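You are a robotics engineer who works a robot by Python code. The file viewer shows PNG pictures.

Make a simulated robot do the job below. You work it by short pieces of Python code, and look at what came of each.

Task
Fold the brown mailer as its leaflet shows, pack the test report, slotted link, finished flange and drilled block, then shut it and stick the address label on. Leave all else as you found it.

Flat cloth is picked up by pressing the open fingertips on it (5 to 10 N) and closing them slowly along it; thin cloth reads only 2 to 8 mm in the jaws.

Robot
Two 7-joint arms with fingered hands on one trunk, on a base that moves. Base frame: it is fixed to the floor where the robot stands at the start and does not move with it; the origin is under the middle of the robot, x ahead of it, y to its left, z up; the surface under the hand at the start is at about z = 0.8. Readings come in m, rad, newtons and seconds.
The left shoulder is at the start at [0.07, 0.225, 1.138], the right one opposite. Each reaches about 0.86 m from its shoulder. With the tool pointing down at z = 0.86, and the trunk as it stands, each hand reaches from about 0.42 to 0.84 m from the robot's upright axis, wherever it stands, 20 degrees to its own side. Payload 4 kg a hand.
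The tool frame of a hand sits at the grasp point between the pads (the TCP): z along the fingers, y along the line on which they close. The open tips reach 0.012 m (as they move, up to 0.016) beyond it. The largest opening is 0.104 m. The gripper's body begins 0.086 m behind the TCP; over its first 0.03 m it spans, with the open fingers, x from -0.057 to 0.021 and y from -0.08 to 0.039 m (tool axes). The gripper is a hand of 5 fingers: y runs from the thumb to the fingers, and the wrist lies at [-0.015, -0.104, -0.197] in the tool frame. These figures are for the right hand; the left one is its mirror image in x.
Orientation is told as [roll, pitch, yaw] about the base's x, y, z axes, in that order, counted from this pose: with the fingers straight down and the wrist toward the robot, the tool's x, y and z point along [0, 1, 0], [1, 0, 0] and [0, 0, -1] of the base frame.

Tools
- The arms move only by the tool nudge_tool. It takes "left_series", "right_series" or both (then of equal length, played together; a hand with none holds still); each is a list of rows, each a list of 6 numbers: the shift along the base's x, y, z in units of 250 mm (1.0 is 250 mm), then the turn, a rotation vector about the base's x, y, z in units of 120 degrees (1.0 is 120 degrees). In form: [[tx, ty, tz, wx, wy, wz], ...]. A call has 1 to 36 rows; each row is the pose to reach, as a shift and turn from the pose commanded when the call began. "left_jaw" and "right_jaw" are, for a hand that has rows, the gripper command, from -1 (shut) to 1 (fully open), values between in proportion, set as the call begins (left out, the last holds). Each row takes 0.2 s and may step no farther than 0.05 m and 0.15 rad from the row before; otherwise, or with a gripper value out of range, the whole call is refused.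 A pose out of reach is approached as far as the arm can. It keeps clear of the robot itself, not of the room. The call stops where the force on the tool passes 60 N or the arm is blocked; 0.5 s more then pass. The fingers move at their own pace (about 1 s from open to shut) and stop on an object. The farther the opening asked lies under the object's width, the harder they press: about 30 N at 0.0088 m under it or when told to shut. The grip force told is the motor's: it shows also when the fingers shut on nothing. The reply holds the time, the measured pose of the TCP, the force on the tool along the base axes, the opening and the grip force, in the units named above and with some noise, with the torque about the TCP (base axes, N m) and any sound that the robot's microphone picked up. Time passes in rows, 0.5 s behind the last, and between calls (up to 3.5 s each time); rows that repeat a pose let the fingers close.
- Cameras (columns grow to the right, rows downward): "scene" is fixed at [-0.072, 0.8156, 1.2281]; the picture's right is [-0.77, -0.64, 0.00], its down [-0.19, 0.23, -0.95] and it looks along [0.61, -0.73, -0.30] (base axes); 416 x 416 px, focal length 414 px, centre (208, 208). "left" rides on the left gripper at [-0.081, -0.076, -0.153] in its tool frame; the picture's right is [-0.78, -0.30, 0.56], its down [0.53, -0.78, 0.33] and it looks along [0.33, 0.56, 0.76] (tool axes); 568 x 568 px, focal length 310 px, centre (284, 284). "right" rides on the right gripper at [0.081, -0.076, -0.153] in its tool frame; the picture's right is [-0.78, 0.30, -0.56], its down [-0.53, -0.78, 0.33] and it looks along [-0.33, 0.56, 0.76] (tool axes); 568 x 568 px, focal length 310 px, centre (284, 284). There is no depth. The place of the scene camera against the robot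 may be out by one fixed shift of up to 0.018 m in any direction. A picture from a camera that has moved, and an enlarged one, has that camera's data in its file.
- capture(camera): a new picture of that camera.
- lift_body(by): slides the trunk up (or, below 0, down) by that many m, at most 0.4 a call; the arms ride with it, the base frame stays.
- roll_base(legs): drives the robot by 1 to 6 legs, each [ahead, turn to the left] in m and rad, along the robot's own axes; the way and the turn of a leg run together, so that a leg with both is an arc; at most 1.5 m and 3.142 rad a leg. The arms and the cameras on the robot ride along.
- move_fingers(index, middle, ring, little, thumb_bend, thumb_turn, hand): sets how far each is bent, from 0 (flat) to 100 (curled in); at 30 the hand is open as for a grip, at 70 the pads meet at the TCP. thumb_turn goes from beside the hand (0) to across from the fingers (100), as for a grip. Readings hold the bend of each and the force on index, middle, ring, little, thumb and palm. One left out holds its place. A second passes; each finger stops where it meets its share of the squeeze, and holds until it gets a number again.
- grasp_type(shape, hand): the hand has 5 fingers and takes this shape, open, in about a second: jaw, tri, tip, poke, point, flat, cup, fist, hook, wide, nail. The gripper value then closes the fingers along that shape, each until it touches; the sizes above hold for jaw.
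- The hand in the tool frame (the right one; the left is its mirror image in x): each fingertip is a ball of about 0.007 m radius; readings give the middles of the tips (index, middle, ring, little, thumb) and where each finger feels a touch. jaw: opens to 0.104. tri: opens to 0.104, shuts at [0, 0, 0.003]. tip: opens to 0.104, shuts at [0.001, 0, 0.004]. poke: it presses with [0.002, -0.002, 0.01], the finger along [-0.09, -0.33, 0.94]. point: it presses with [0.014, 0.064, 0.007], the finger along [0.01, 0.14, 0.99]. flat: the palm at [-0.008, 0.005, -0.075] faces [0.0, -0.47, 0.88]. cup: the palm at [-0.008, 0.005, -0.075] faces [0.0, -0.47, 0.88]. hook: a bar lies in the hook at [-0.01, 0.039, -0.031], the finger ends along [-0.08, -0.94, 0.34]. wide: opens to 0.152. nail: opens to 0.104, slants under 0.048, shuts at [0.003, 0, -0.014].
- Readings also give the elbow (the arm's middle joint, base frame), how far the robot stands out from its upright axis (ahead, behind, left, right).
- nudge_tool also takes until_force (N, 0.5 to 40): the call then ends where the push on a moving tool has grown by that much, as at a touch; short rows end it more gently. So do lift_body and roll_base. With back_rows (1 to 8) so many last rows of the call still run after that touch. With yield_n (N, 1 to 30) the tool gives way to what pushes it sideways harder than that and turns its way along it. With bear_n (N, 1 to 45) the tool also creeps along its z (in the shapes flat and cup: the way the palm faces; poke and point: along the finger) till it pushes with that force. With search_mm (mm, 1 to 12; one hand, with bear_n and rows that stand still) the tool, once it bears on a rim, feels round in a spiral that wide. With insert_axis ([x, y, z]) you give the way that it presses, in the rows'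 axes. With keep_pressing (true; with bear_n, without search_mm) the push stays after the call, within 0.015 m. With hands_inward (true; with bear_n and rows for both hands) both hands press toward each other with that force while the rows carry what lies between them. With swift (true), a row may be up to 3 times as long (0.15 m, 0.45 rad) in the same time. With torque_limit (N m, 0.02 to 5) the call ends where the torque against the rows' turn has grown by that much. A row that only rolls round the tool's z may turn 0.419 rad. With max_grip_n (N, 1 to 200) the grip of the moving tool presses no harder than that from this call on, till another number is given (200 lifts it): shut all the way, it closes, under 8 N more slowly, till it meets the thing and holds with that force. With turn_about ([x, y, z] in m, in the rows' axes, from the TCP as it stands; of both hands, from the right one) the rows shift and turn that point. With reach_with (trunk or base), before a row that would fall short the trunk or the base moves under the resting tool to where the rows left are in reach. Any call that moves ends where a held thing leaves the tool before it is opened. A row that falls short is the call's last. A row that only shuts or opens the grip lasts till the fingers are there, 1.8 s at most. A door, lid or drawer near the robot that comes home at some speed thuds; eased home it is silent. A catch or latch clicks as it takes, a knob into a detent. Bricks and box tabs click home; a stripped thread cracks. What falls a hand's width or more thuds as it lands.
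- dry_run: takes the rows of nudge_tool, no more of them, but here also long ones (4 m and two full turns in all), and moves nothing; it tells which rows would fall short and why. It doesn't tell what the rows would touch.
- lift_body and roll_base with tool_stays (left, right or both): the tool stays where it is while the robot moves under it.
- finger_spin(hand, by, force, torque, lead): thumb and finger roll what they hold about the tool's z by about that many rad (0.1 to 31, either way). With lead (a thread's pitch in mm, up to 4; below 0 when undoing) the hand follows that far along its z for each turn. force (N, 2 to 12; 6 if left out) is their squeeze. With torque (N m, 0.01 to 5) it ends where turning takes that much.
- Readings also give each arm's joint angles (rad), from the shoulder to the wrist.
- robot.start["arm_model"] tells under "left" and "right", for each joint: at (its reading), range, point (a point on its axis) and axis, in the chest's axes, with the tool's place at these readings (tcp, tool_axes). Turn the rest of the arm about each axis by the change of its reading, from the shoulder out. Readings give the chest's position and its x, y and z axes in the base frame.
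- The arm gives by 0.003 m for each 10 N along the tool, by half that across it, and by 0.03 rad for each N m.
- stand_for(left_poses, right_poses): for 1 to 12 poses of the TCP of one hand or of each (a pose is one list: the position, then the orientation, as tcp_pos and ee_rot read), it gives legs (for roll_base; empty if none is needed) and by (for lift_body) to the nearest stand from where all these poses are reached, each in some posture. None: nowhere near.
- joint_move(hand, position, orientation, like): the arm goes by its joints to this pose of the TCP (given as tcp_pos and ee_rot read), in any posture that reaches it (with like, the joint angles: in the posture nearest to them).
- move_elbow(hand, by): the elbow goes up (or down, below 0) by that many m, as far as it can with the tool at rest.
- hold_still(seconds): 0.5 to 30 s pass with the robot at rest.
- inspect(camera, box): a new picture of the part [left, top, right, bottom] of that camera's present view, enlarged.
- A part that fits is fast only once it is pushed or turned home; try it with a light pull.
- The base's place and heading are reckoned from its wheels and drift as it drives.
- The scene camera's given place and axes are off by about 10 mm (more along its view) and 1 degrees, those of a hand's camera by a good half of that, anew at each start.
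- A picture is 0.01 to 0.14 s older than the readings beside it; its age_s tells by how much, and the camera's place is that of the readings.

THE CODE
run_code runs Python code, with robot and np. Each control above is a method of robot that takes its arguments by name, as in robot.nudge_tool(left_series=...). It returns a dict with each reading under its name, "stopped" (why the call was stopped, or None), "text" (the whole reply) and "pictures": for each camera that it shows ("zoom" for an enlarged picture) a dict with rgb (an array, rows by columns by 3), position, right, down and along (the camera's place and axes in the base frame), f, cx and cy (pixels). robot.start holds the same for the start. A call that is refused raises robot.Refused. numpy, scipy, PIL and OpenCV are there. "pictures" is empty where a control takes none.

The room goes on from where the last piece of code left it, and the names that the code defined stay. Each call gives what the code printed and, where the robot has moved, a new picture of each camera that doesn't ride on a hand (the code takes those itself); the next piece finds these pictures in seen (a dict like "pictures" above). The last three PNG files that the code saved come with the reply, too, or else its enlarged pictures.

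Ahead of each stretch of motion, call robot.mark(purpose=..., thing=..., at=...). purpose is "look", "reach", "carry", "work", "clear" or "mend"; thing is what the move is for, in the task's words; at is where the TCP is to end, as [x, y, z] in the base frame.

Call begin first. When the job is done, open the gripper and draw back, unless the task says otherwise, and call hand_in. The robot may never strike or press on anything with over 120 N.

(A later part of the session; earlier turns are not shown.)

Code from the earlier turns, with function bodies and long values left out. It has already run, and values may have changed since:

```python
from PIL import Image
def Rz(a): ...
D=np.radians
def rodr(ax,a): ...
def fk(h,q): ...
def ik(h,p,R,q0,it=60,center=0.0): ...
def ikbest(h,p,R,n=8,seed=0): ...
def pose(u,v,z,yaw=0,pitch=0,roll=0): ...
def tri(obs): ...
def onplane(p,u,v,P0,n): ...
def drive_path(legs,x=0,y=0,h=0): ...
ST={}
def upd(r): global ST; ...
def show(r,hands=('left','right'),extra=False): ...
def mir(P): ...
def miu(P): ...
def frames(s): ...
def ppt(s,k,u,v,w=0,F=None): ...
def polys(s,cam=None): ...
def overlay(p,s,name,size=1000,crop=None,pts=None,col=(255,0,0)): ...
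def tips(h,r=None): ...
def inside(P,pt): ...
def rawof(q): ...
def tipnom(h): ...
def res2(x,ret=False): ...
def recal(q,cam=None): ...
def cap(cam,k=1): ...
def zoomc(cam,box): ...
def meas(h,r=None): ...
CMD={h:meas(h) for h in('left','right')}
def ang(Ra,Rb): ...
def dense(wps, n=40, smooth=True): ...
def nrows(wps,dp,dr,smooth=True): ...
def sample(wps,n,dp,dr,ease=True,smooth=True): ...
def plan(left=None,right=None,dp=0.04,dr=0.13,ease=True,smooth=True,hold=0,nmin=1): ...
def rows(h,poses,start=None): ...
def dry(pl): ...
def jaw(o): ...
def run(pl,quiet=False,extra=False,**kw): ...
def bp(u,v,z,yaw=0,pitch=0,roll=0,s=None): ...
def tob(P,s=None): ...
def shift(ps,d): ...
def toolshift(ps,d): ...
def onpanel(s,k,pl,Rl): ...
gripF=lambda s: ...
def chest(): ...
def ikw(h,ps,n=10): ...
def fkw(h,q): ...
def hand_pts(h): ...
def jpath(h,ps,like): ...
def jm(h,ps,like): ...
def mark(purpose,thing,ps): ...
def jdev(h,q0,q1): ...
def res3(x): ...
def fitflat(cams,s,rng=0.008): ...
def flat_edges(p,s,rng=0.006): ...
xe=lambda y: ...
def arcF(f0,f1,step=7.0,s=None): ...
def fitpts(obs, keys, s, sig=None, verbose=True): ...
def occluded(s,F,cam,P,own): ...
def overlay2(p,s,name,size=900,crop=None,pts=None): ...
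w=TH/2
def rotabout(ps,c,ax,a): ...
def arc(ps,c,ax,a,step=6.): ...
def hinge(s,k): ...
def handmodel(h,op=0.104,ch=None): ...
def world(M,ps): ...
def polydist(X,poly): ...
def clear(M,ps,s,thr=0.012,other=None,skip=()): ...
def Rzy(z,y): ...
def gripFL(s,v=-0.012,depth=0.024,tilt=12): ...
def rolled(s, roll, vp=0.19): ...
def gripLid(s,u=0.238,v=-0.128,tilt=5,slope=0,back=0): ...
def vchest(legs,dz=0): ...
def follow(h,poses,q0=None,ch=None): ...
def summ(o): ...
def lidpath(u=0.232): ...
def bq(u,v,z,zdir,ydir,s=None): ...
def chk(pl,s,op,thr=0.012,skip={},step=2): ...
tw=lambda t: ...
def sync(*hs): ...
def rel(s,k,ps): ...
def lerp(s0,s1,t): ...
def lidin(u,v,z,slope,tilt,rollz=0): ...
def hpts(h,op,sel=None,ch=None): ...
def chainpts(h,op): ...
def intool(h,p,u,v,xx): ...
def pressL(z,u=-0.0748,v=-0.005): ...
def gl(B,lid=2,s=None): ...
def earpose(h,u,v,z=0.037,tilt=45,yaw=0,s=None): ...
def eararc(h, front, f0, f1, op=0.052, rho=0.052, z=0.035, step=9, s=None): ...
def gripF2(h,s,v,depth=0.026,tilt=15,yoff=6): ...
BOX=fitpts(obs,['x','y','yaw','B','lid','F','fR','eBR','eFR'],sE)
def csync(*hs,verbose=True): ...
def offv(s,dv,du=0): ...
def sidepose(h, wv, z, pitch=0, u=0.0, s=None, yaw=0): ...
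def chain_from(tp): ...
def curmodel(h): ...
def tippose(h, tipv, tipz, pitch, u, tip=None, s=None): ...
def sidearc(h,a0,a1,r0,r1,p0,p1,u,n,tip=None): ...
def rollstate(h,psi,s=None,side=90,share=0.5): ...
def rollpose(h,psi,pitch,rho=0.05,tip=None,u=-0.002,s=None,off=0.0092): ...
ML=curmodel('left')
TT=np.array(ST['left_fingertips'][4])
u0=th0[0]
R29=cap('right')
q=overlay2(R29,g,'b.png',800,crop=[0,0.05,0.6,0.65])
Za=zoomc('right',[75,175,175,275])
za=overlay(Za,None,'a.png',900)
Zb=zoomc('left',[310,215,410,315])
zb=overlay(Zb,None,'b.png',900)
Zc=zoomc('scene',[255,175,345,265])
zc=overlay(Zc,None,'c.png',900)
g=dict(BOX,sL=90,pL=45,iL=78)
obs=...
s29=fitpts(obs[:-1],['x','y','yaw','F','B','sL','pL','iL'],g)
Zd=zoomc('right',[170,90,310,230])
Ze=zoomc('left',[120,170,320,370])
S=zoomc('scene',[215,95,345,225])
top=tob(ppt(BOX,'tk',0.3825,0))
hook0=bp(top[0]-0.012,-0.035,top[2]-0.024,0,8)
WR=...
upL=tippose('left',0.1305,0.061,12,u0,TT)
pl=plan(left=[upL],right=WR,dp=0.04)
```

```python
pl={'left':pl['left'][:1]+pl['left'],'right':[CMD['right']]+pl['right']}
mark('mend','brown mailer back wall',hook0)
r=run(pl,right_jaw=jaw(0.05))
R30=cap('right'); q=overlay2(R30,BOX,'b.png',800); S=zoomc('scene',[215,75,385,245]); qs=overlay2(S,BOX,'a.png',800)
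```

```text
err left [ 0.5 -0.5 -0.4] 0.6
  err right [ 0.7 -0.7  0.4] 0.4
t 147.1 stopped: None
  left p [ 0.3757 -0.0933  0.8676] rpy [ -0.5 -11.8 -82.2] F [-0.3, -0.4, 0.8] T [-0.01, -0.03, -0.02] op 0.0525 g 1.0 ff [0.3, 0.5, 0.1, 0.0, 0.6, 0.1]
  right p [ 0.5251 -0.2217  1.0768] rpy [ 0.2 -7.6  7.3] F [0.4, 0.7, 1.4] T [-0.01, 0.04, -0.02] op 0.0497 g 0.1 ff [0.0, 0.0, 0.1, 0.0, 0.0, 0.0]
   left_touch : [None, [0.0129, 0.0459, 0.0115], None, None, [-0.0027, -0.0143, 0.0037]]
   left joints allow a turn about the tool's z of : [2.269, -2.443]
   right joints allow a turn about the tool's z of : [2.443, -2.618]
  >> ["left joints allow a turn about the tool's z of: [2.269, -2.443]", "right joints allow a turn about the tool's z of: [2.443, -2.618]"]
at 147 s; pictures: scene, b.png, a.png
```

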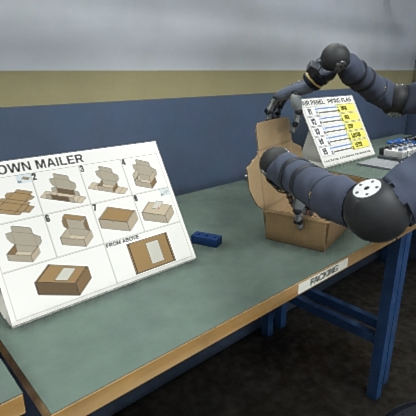

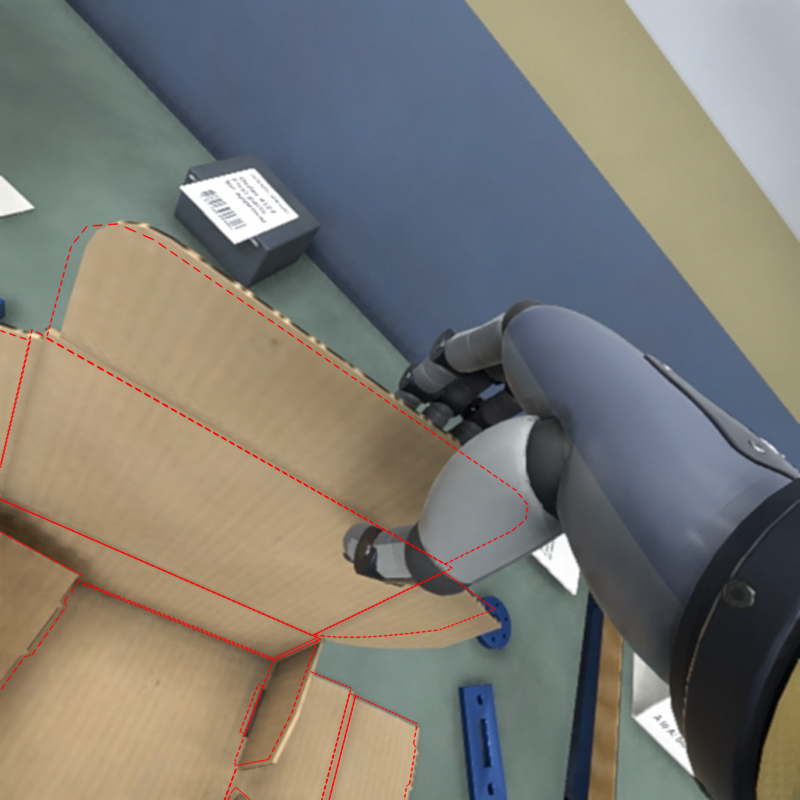

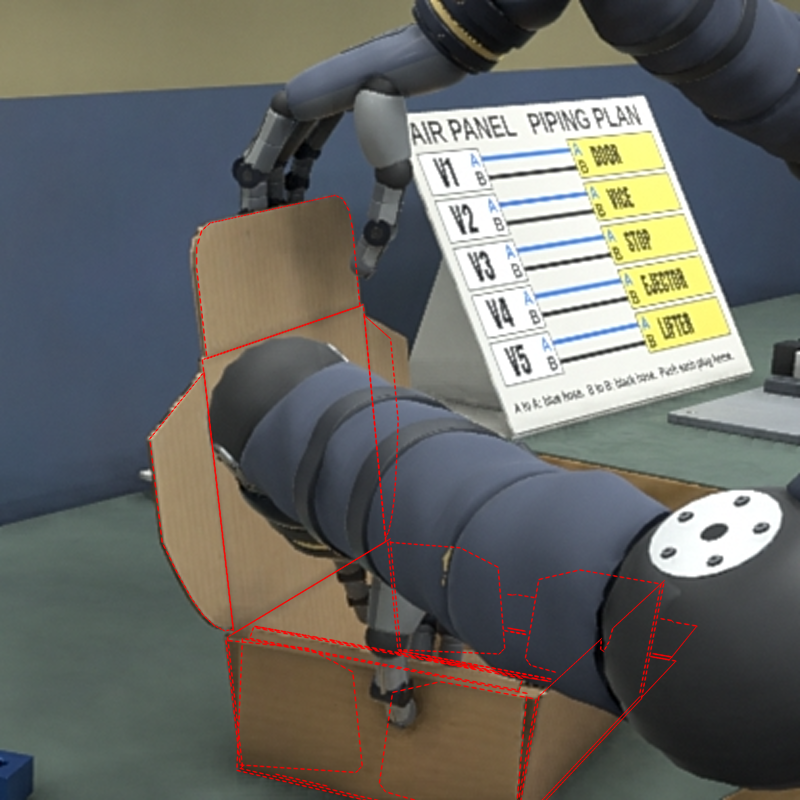

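```python
hook1=bp(0.041,-0.035,0.279,0,6)
mark('mend','brown mailer back wall',hook1)
r=run(plan(right=[hook1],dp=0.016)); show(r,('left',))
g=dict(BOX,B=91,lid=2,fR=8)
R31=cap('right'); q=overlay2(R31,g,'b.png',800); S=zoomc('scene',[235,105,365,255]); qs=overlay2(S,g,'a.png',900); L31=cap('left'); ql=overlay2(L31,g,'c.png',700)
```

```text
err right [-1.1 -0.4 -0. ] 0.3
t 149.0 stopped: None
  right p [ 0.4473 -0.2313  1.0789] rpy [ 0.  -5.7  7.3] F [0.4, 0.5, 0.6] T [0.0, -0.01, -0.04] op 0.0492 g 0.0 ff [0.2, 0.1, 0.1, 0.1, 0.0, 0.1]
   left_touch : [None, [0.013, 0.0448, 0.0109], None, None, [-0.0031, -0.014, 0.0029]]
   right joints allow a turn about the tool's z of : [1.92, -3.84]
  >> ["right joints allow a turn about the tool's z of: [1.92, -3.84]"]
t 149.0 stopped: None
  left p [ 0.3758 -0.0932  0.8677] rpy [ -0.5 -11.7 -82.2] F [-0.3, 0.6, 0.1] T [-0.01, 0.0, 0.0] op 0.0525 g 0.6 ff [0.2, 0.5, 0.0, 0.0, 0.7, 0.0]
   left_touch : [None, [0.013, 0.0448, 0.0109], None, None, [-0.0031, -0.014, 0.0029]]
   right joints allow a turn about the tool's z of : [1.92, -3.84]
at 149 s; pictures: scene, b.png, a.png, c.png
```

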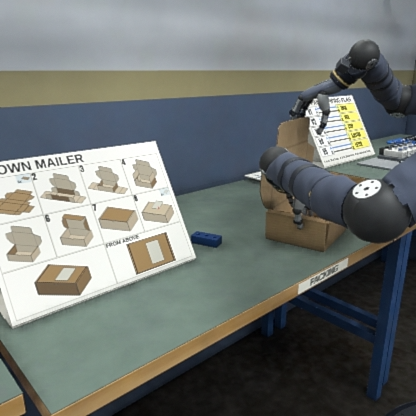

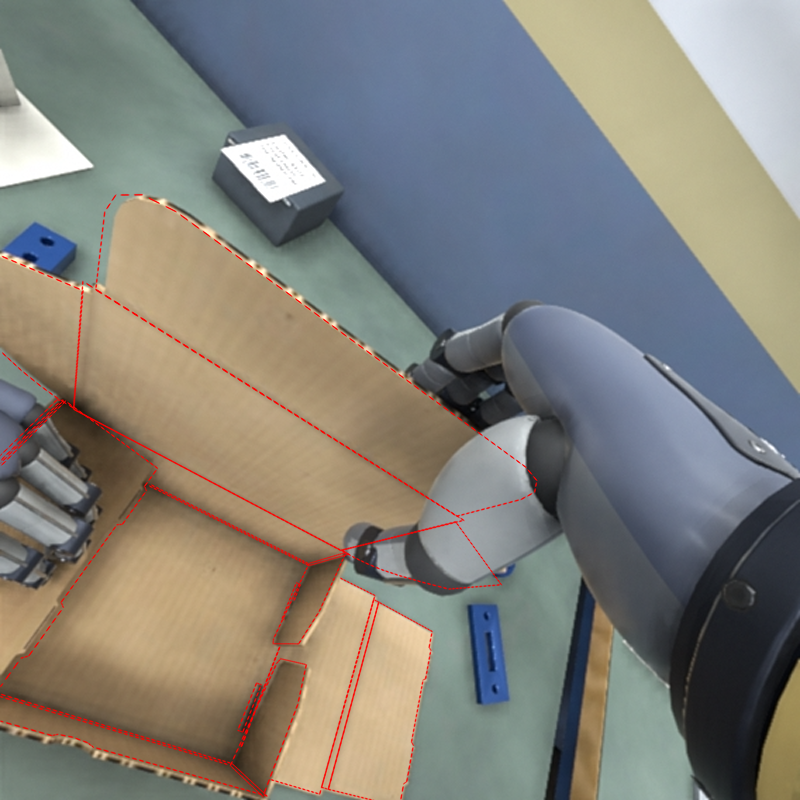

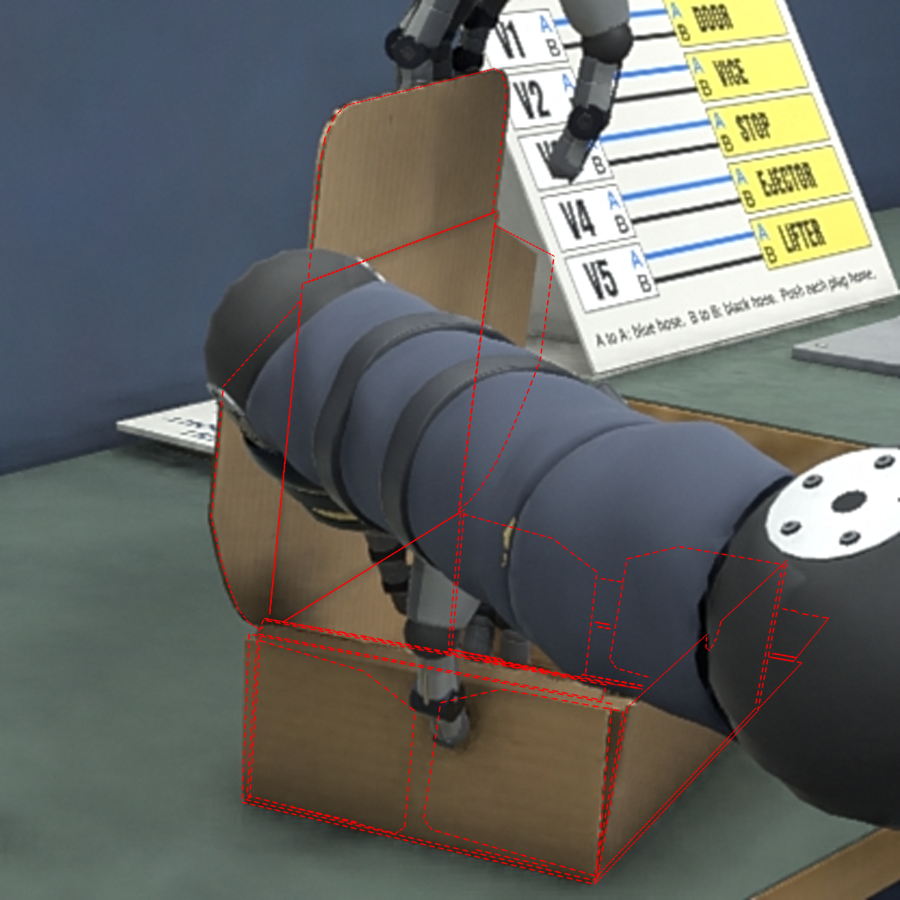

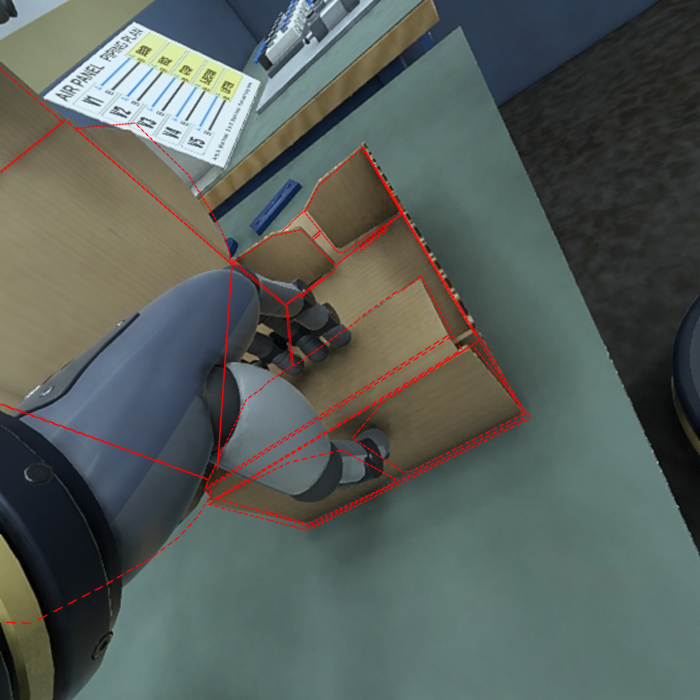

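```python
import inspect as _insp
L32=cap('left',2); R32=cap('right',2); S32=cap('scene',2)
Image.fromarray(L32['rgb']).save('L32.png'); Image.fromarray(R32['rgb']).save('R32.png'); Image.fromarray(S32['rgb']).save('S32.png')
print(ST['left_fingertips'], ST.get('left_finger_bends'))
print([k for k in ST.keys()])
```

```text
[[-0.0057, 0.0461, 0.0041], [0.011, 0.0473, 0.0044], [0.028, 0.0459, 0.0001], [0.0415, 0.0458, -0.014], [-0.003, -0.021, 0.0027]] None
['stopped', 'text', 'time', 'left_tcp_pos', 'left_ee_rot', 'left_ft_force', 'left_ft_torque', 'left_opening', 'left_gripper_force', 'left_shape', 'left_bend', 'left_finger forces', 'left_fingertips', 'left_touch', 'left_joint angles', 'left_elbow', 'right_tcp_pos', 'right_ee_rot', 'right_ft_force', 'right_ft_torque', 'right_opening', 'right_gripper_force', 'right_shape', 'right_bend', 'right_finger forces', 'right_fingertips', 'right_joint angles', 'right_elbow', "right joints allow a turn about the tool's z of", 'trunk travel left (down, up)', 'robot x, y, heading', 'stands out', 'chest position', 'chest axes']
at 149 s; pictures: L32.png, R32.png, S32.png
```

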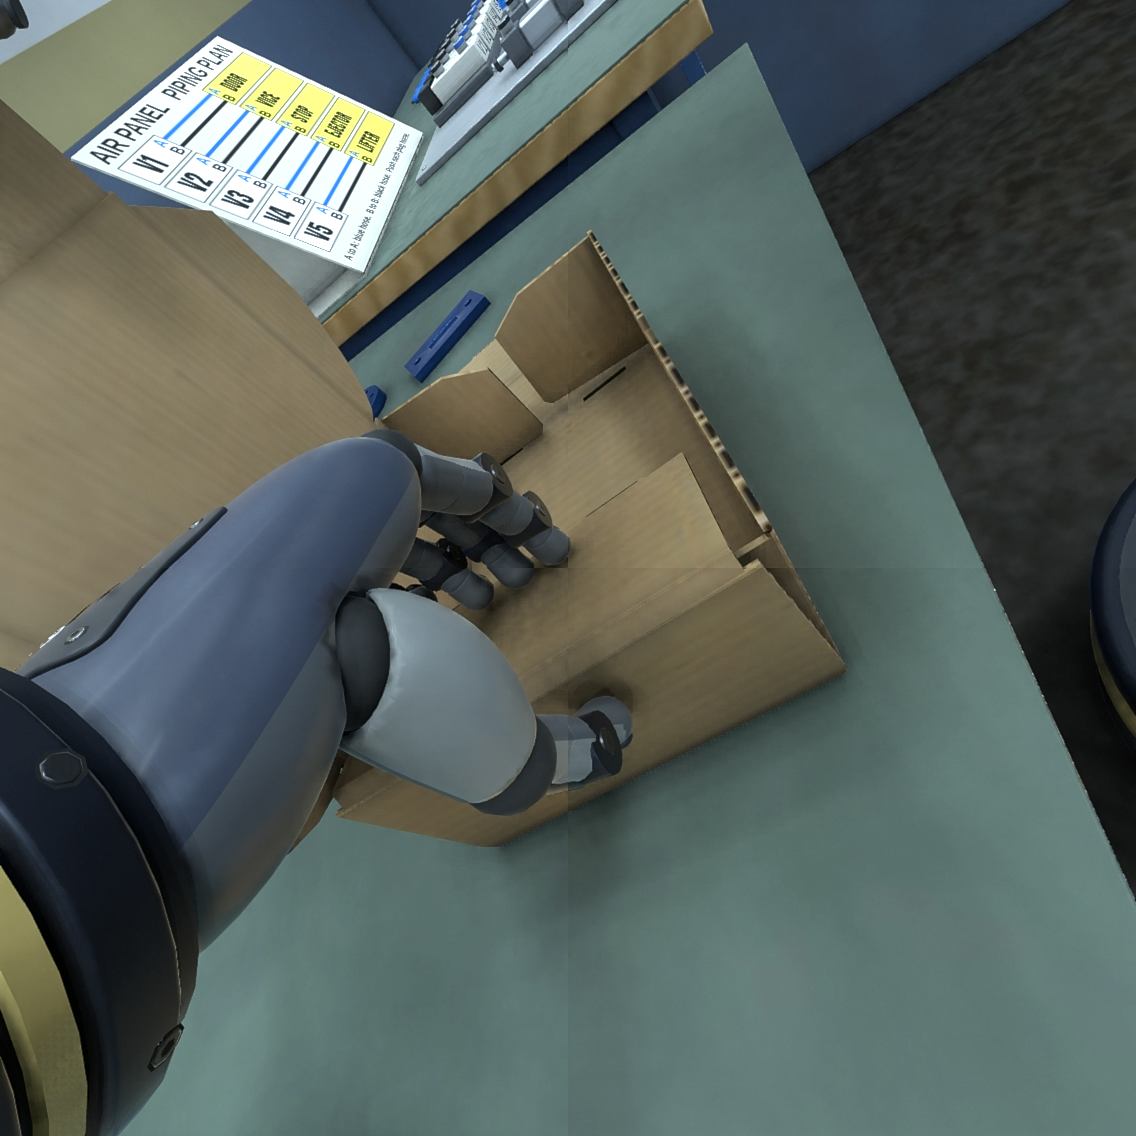

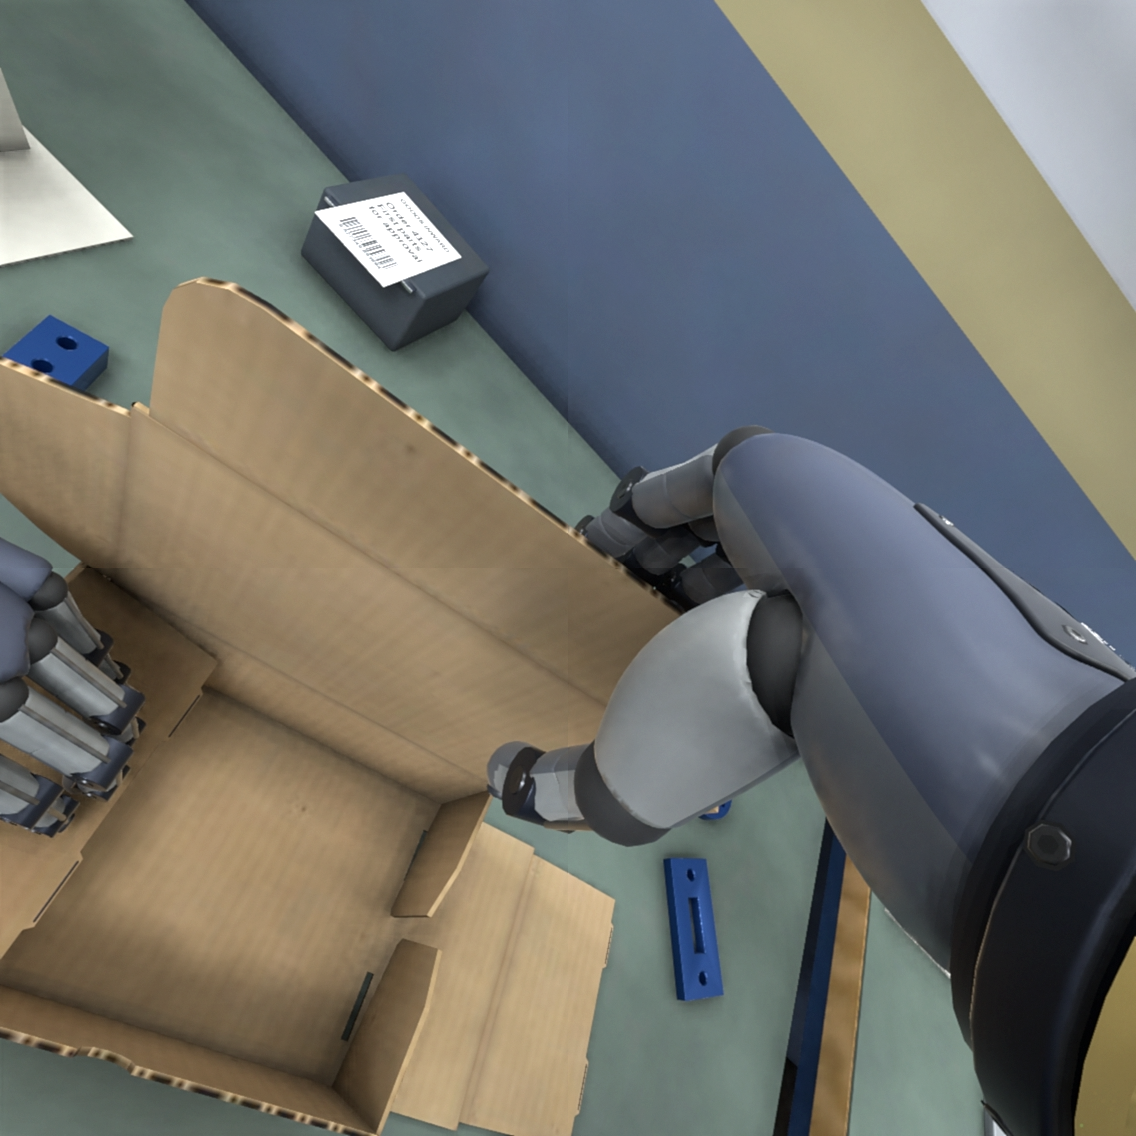

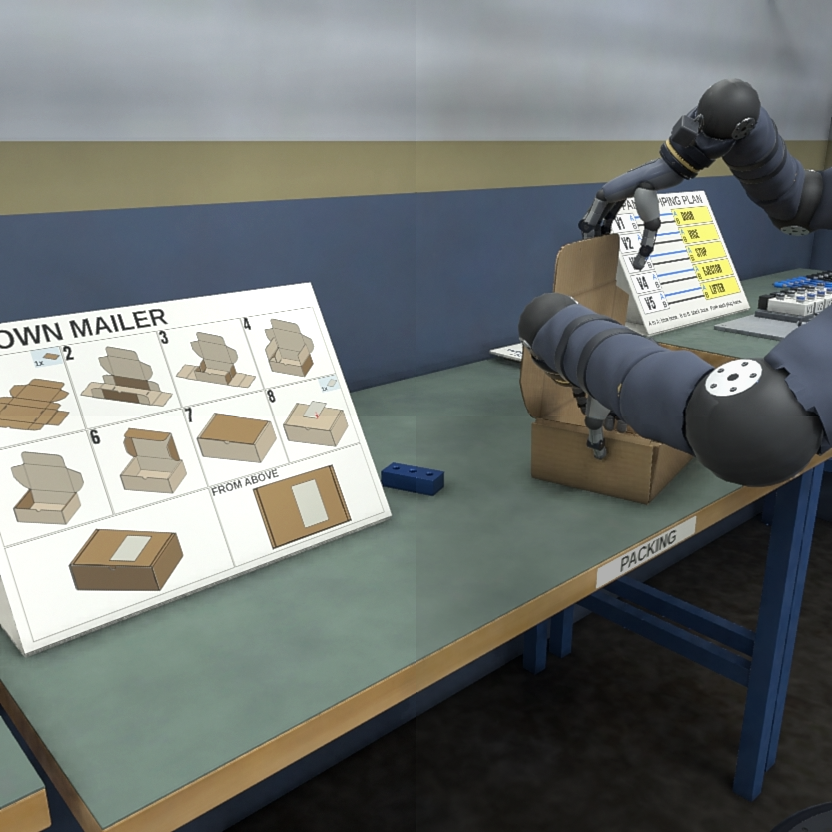

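```python
csync('left')
print('tips box',tob(tips('left')).round(4))
p,R=CMD['left']; Rb=Rz(D(BOX['yaw']))
print('tool z in box',(Rb.T@R[:,2]).round(3),'tool y',(Rb.T@R[:,1]).round(3))
W=[tippose('left',0.1305,z,pt,u0,TT) for z,pt in[(0.058,12),(0.050,9),(0.043,4),(0.038,-1)]]
T=np.array(ST['left_fingertips'])
for w in W: print(tob(w[0]).round(4), tob(T@w[1].T+w[0])[[0,1,2,4]].round(4).tolist())
show(ST|{'stopped':None},extra=True)
```

```text
cmd-meas left [-1.1  0.5  1.1] [ 0.1  0.2 -0.2]
tips box [[-0.0187  0.0649  0.0732]
 [-0.002   0.0638  0.073 ]
 [ 0.015   0.0661  0.0768]
 [ 0.0286  0.0691  0.0905]
 [-0.0164  0.1309  0.0609]]
tool z in box [-0.01  -0.201 -0.979] tool y [ 0.003 -0.98   0.201]
[-0.0138  0.1114  0.0651] [[-0.0195, 0.0654, 0.0707], [-0.0028, 0.0642, 0.0707], [0.0142, 0.0664, 0.0746], [-0.0168, 0.1313, 0.0581]]
[-0.0138  0.111   0.0561] [[-0.0195, 0.0648, 0.0593], [-0.0028, 0.0636, 0.0592], [0.0142, 0.0657, 0.0632], [-0.0168, 0.1313, 0.0502]]
[-0.0138  0.1106  0.0474] [[-0.0195, 0.0643, 0.0465], [-0.0028, 0.0631, 0.0463], [0.0142, 0.0648, 0.0505], [-0.0168, 0.1313, 0.0432]]
[-0.0138  0.1103  0.0406] [[-0.0195, 0.0642, 0.0357], [-0.0028, 0.063, 0.0354], [0.0142, 0.0644, 0.0397], [-0.0168, 0.1313, 0.0383]]
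t 149.0 stopped: None
  left p [ 0.3758 -0.0932  0.8677] rpy [ -0.5 -11.7 -82.2] F [-0.3, 0.6, 0.1] T [-0.01, 0.0, 0.0] op 0.0525 g 0.6 ff [0.2, 0.5, 0.0, 0.0, 0.7, 0.0]
    q [0.888, 0.555, -1.059, 1.517, 1.695, -1.107, -1.005] elbow [0.1028, 0.2071, 1.0295] bend [40.0, 39.0, 40.0, 42.0, 54.0, 99.0] 
    tips [[-0.0057, 0.0461, 0.0041], [0.011, 0.0473, 0.0044], [0.028, 0.0459, 0.0001], [0.0415, 0.0458, -0.014], [-0.003, -0.021, 0.0027]]
  right p [ 0.4473 -0.2313  1.0789] rpy [ 0.  -5.7  7.3] F [0.4, 0.5, 0.6] T [0.0, -0.01, -0.04] op 0.0492 g 0.0 ff [0.2, 0.1, 0.1, 0.1, 0.0, 0.1]
    q [1.299, 0.595, -1.058, 2.035, 0.756, -1.799, 1.201] elbow [0.3139, -0.5479, 1.1406] bend [50.0, 51.0, 51.0, 51.0, 51.0, 100.0] 
    tips [[0.0063, 0.0324, 0.0041], [-0.011, 0.0319, 0.0034], [-0.0265, 0.032, 0.0005], [-0.044, 0.0349, -0.0119], [-0.0001, -0.0331, 0.0034]]
   left_touch : [None, [0.013, 0.0448, 0.0109], None, None, [-0.0031, -0.014, 0.0029]]
   right joints allow a turn about the tool's z of : [1.92, -3.84]
at 149 s; pictures: scene
```

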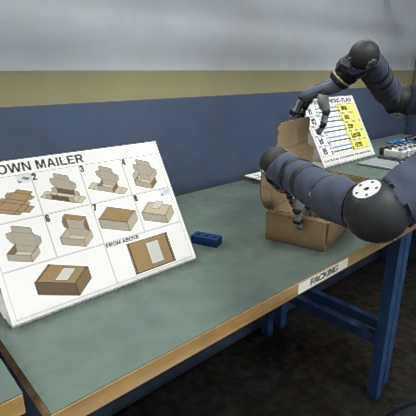

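```python
W=[tippose('left',0.1305,z,pt,u0,TT) for z,pt in[(0.056,11),(0.050,8),(0.043,4),(0.038,-1)]]
mark('work','brown mailer: left inner side wall',W[-1])
pl=plan(left=W,dp=0.006,dr=0.05,ease=False)
print(len(pl['left']))
r=run(pl,until_force=18,extra=True)
print(tob(tips('left')).round(4))
L33=cap('left',2); R33=cap('right',2)
Image.fromarray(L33['rgb']).save('L33.png'); Image.fromarray(R33['rgb']).save('R33.png')
```

```text
6
  resync left 0.0194 0.2
t 150.1 stopped: stopped in row 4 (left hand): the held thing left the tool; the commanded pose is now the measured one
  left p [ 0.3761 -0.0926  0.8599] rpy [  0.6 -10.4 -82.7] F [0.4, -0.3, 0.2] T [-0.07, 0.0, -0.01] op 0.0527 g 0.7 ff [0.3, 0.4, 0.0, 0.0, 0.7, 0.0]
    q [0.887, 0.548, -1.072, 1.513, 1.658, -1.096, -1.004] elbow [0.1027, 0.2069, 1.0281] bend [40.0, 40.0, 40.0, 42.0, 54.0, 99.0] 
    tips [[-0.0057, 0.0461, 0.0041], [0.011, 0.0473, 0.0044], [0.028, 0.0459, 0.0001], [0.0415, 0.0458, -0.014], [-0.0036, -0.0216, 0.0027]]
   left_touch : [[-0.0066, 0.0423, 0.0084], [0.0109, 0.0426, 0.0091], None, None, [-0.0028, -0.0138, 0.0025]]
   left joints allow a turn about the tool's z of : [2.269, -2.443]
  >> ["left joints allow a turn about the tool's z of: [2.269, -2.443]", 'stopped in row 4 (left hand): the held thing left the tool; the commanded pose is now the measured one']
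[[-0.0186  0.0654  0.0642]
 [-0.0019  0.0642  0.0643]
 [ 0.015   0.0663  0.0685]
 [ 0.0284  0.069   0.0825]
 [-0.0164  0.1322  0.0534]]
at 150 s; pictures: scene, L33.png, R33.png
```

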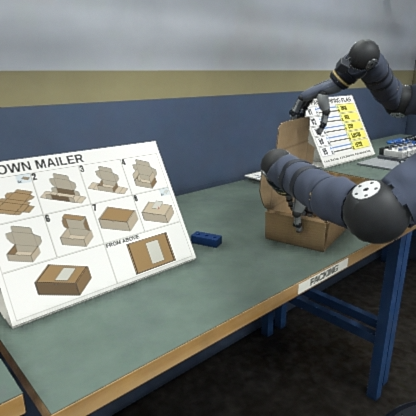

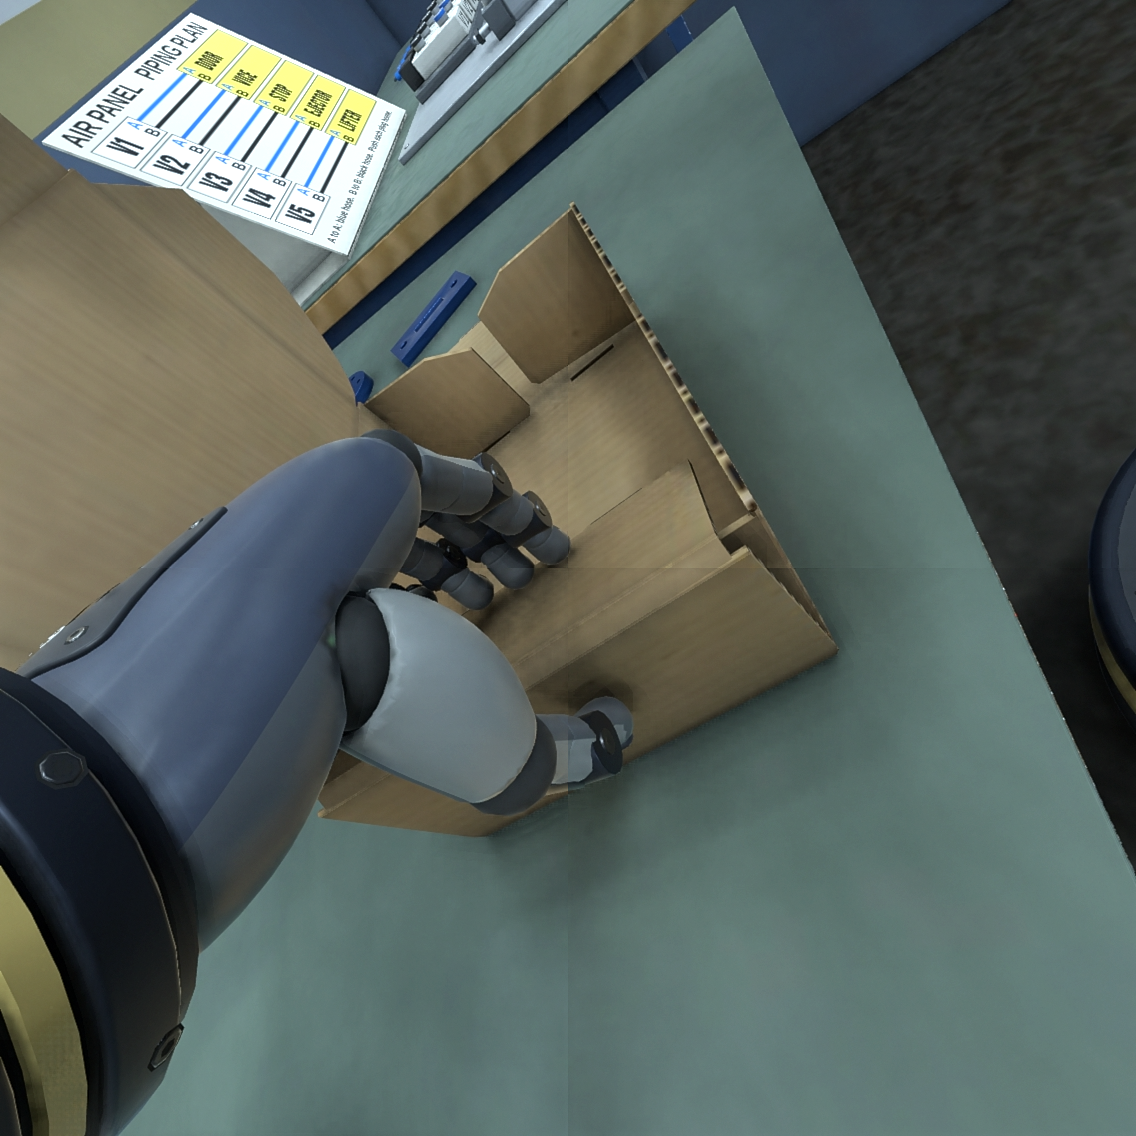

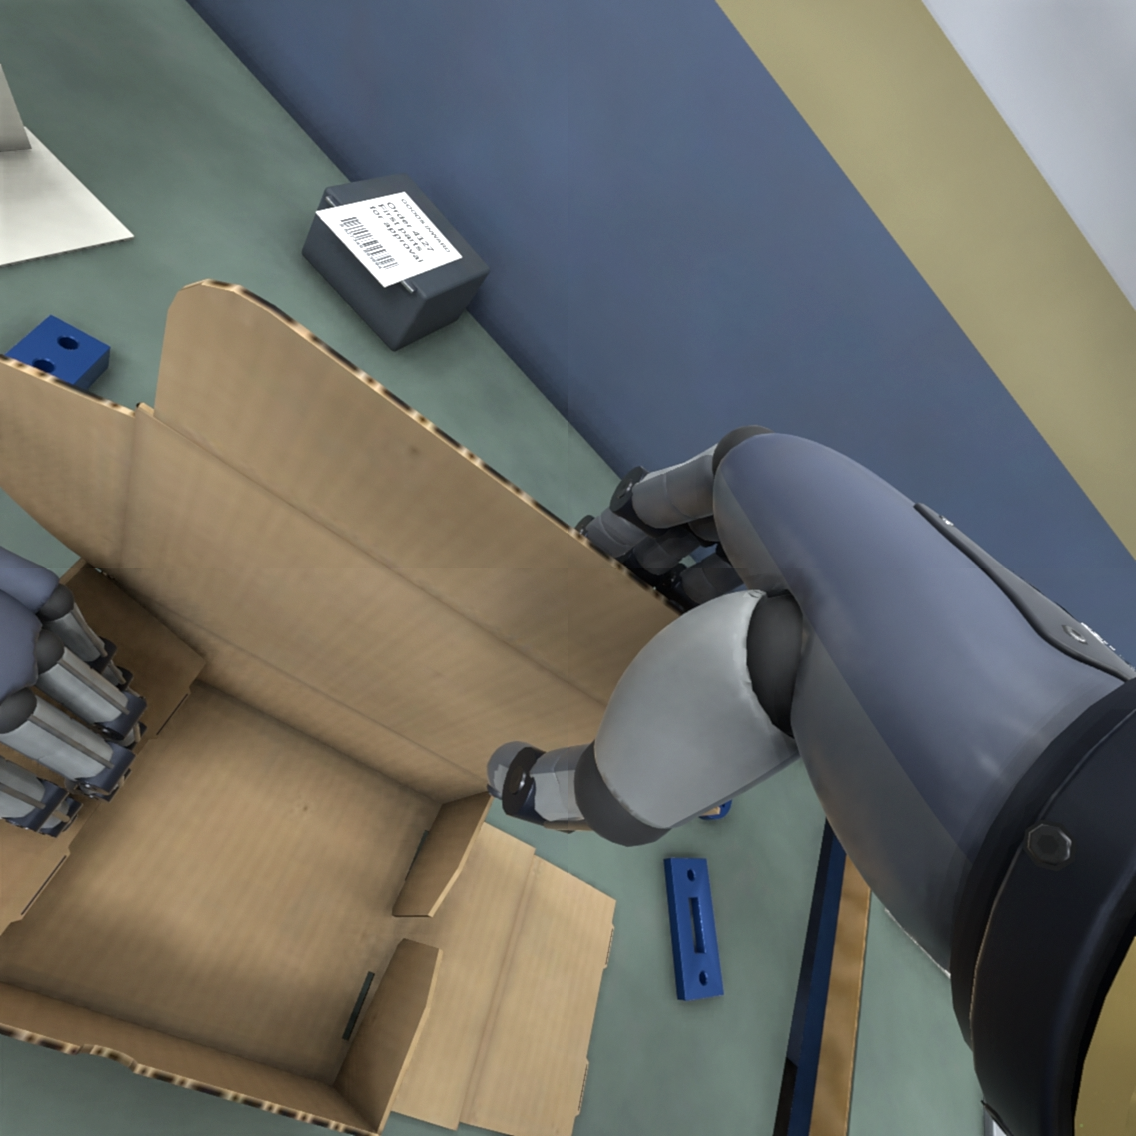

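```python
csync('left')
W=[tippose('left',0.1300,z,pt,u0,TT) for z,pt in[(0.048,7),(0.043,4),(0.038,-1)]]
pl=plan(left=W,dp=0.006,dr=0.05,ease=False)
print(len(pl['left']))
r=run(pl,until_force=18,extra=True)
print(tob(tips('left')).round(4))
L34=cap('left',2); R34=cap('right',2)
Image.fromarray(L34['rgb']).save('L34.png'); Image.fromarray(R34['rgb']).save('R34.png')
```

```text
cmd-meas left [ 0.5 -0.1 -0.5] [ 0.1 -0.2 -0.4]
5
  err left [-0.8 -0.3 -0.8] 0.7
t 151.5 stopped: None
  left p [ 0.3746 -0.0947  0.8398] rpy [  0.2   0.9 -82. ] F [-0.2, -0.3, 0.9] T [-0.08, -0.01, -0.03] op 0.0521 g 0.3 ff [0.3, 0.6, 0.0, 0.0, 0.2, 0.1]
    q [0.956, 0.494, -1.18, 1.513, 1.484, -1.145, -0.833] elbow [0.1251, 0.189, 1.0391] bend [40.0, 40.0, 40.0, 42.0, 55.0, 99.0] 
    tips [[-0.0057, 0.0461, 0.0041], [0.011, 0.0473, 0.0044], [0.028, 0.0459, 0.0001], [0.0415, 0.0458, -0.014], [-0.0029, -0.0208, 0.0021]]
   left_touch : [[-0.0063, 0.0409, 0.0082], [0.0107, 0.0422, 0.008], None, None, None]
   left joints allow a turn about the tool's z of : [2.269, -2.269]
  >> ["left joints allow a turn about the tool's z of: [2.269, -2.269]"]
[[-0.0199  0.0635  0.0351]
 [-0.0031  0.0625  0.0348]
 [ 0.0138  0.064   0.0392]
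 [ 0.0273  0.064   0.0534]
 [-0.0178  0.1304  0.0381]]
at 152 s; pictures: scene, L34.png, R34.png
```

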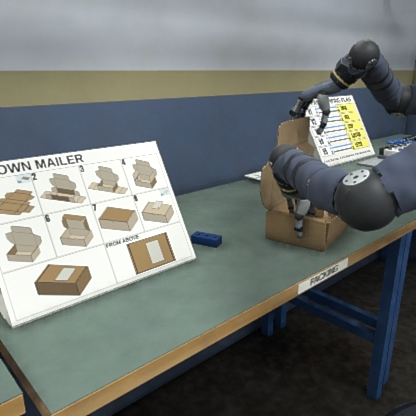

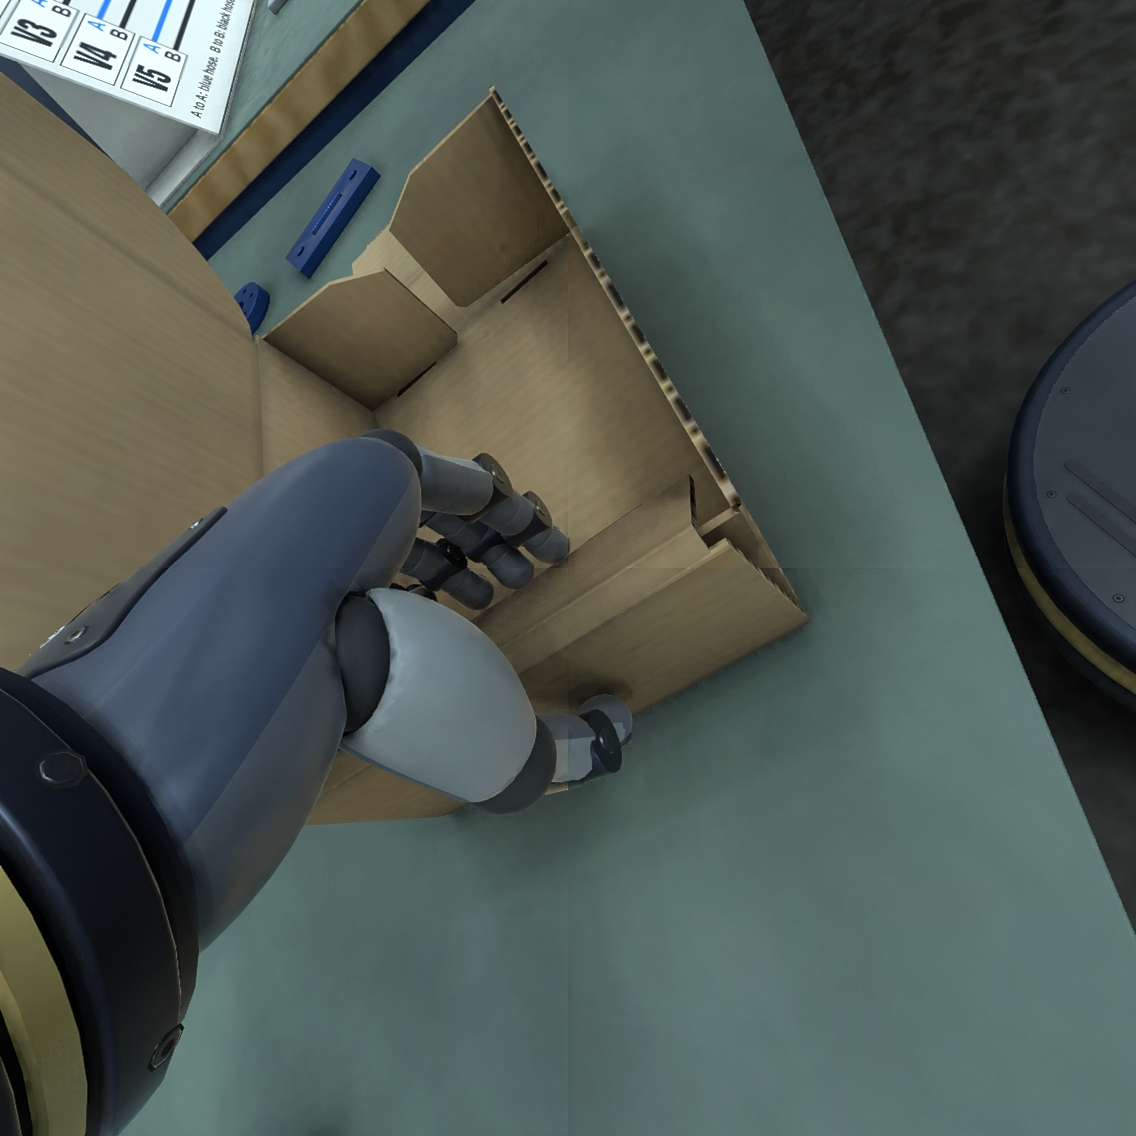

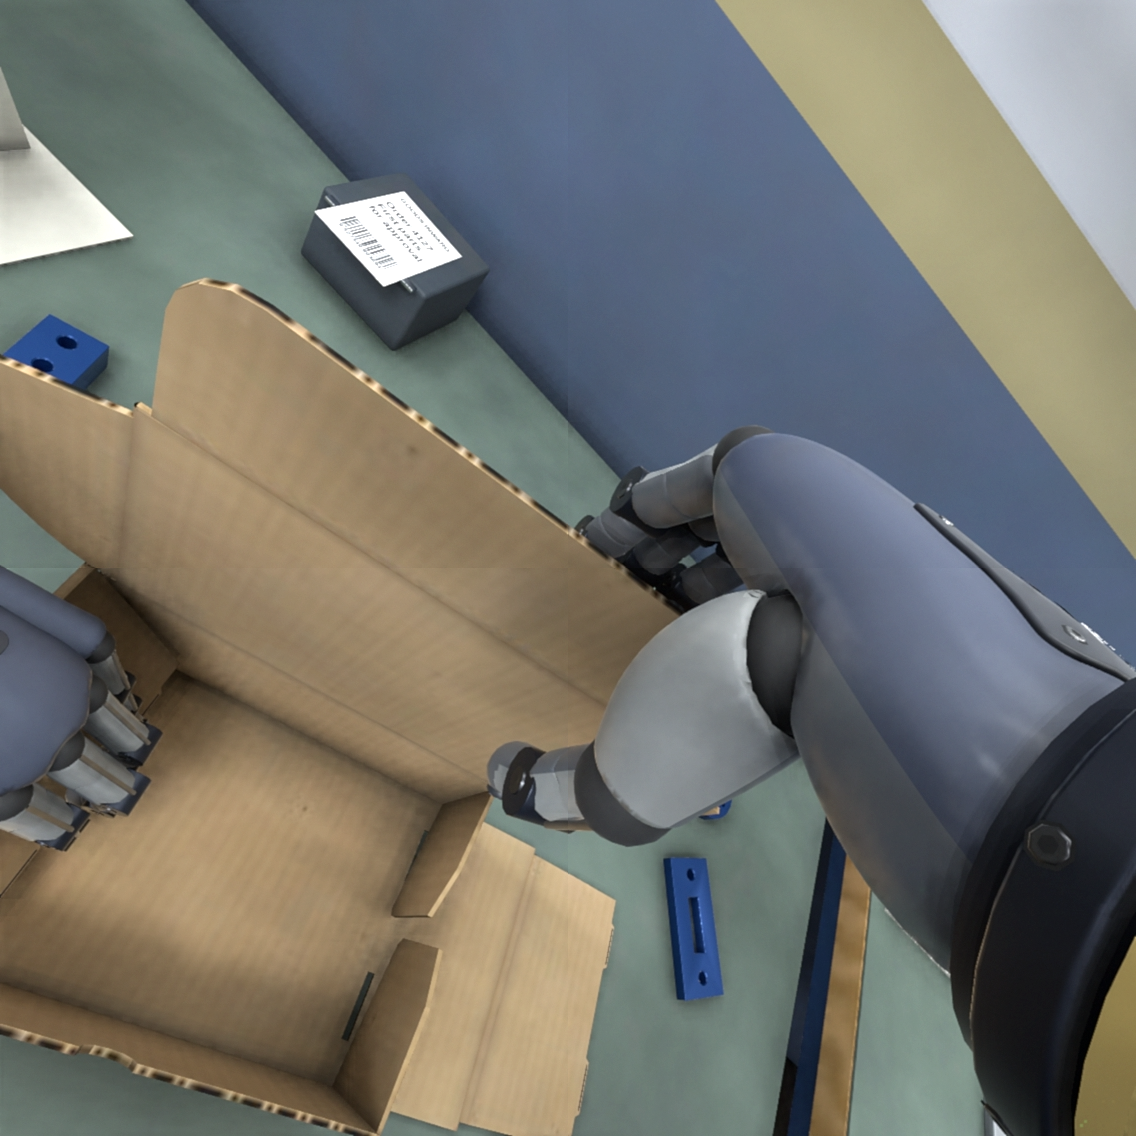

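```python
r=robot.move_fingers(index=76,middle=76,ring=76,little=72,hand='left'); show(r,('left',),True)
print([l for l in r['text'].split('\n') if not l.startswith(('left_','right_'))])
print(tob(tips('left')).round(4))
L35=cap('left',2); R35=cap('right',2)
Image.fromarray(L35['rgb']).save('L35.png'); Image.fromarray(R35['rgb']).save('R35.png')
```

```text
t 152.6 stopped: None
  left p [ 0.3745 -0.0944  0.8396] rpy [  0.2   1.  -82. ] F [-0.2, -0.6, 0.0] T [0.03, 0.04, -0.04] op 0.0157 g 2.5 ff [1.2, 0.1, 1.8, 0.0, 2.6, 0.0]
    q [0.956, 0.494, -1.18, 1.513, 1.484, -1.147, -0.834] elbow [0.1251, 0.189, 1.0391] bend [72.0, 52.0, 72.0, 63.0, 56.0, 99.0] 
    tips [[-0.0079, 0.0069, -0.0021], [0.011, 0.0299, 0.0038], [0.0281, 0.0062, -0.0077], [0.0449, 0.0143, -0.0104], [-0.0031, -0.0229, 0.0016]]
   left_touch : [[-0.0082, 0.0008, 0.0006], None, [0.0301, 0.0016, -0.0034], None, [-0.0031, -0.0185, 0.0022]]
['time: 152.6', 'trunk travel left (down, up): [-0.702, 0.238]', 'robot x, y, heading: [-0.1096, -0.2311, 0.214]', 'stands out: [0.609, 0.27, 0.443, 0.471]', 'chest position: [-0.1092, -0.2333, 1.2074]', 'chest axes: [[0.9774, 0.2116, -0.0002], [-0.2116, 0.9774, 0.0001], [0.0002, -0.0001, 1.0]]']
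[[-0.0226  0.1029  0.0416]
 [-0.0034  0.0802  0.0354]
 [ 0.0134  0.1039  0.0474]
 [ 0.0303  0.0959  0.05  ]
 [-0.0181  0.1328  0.0385]]
at 153 s; pictures: scene, L35.png, R35.png
```

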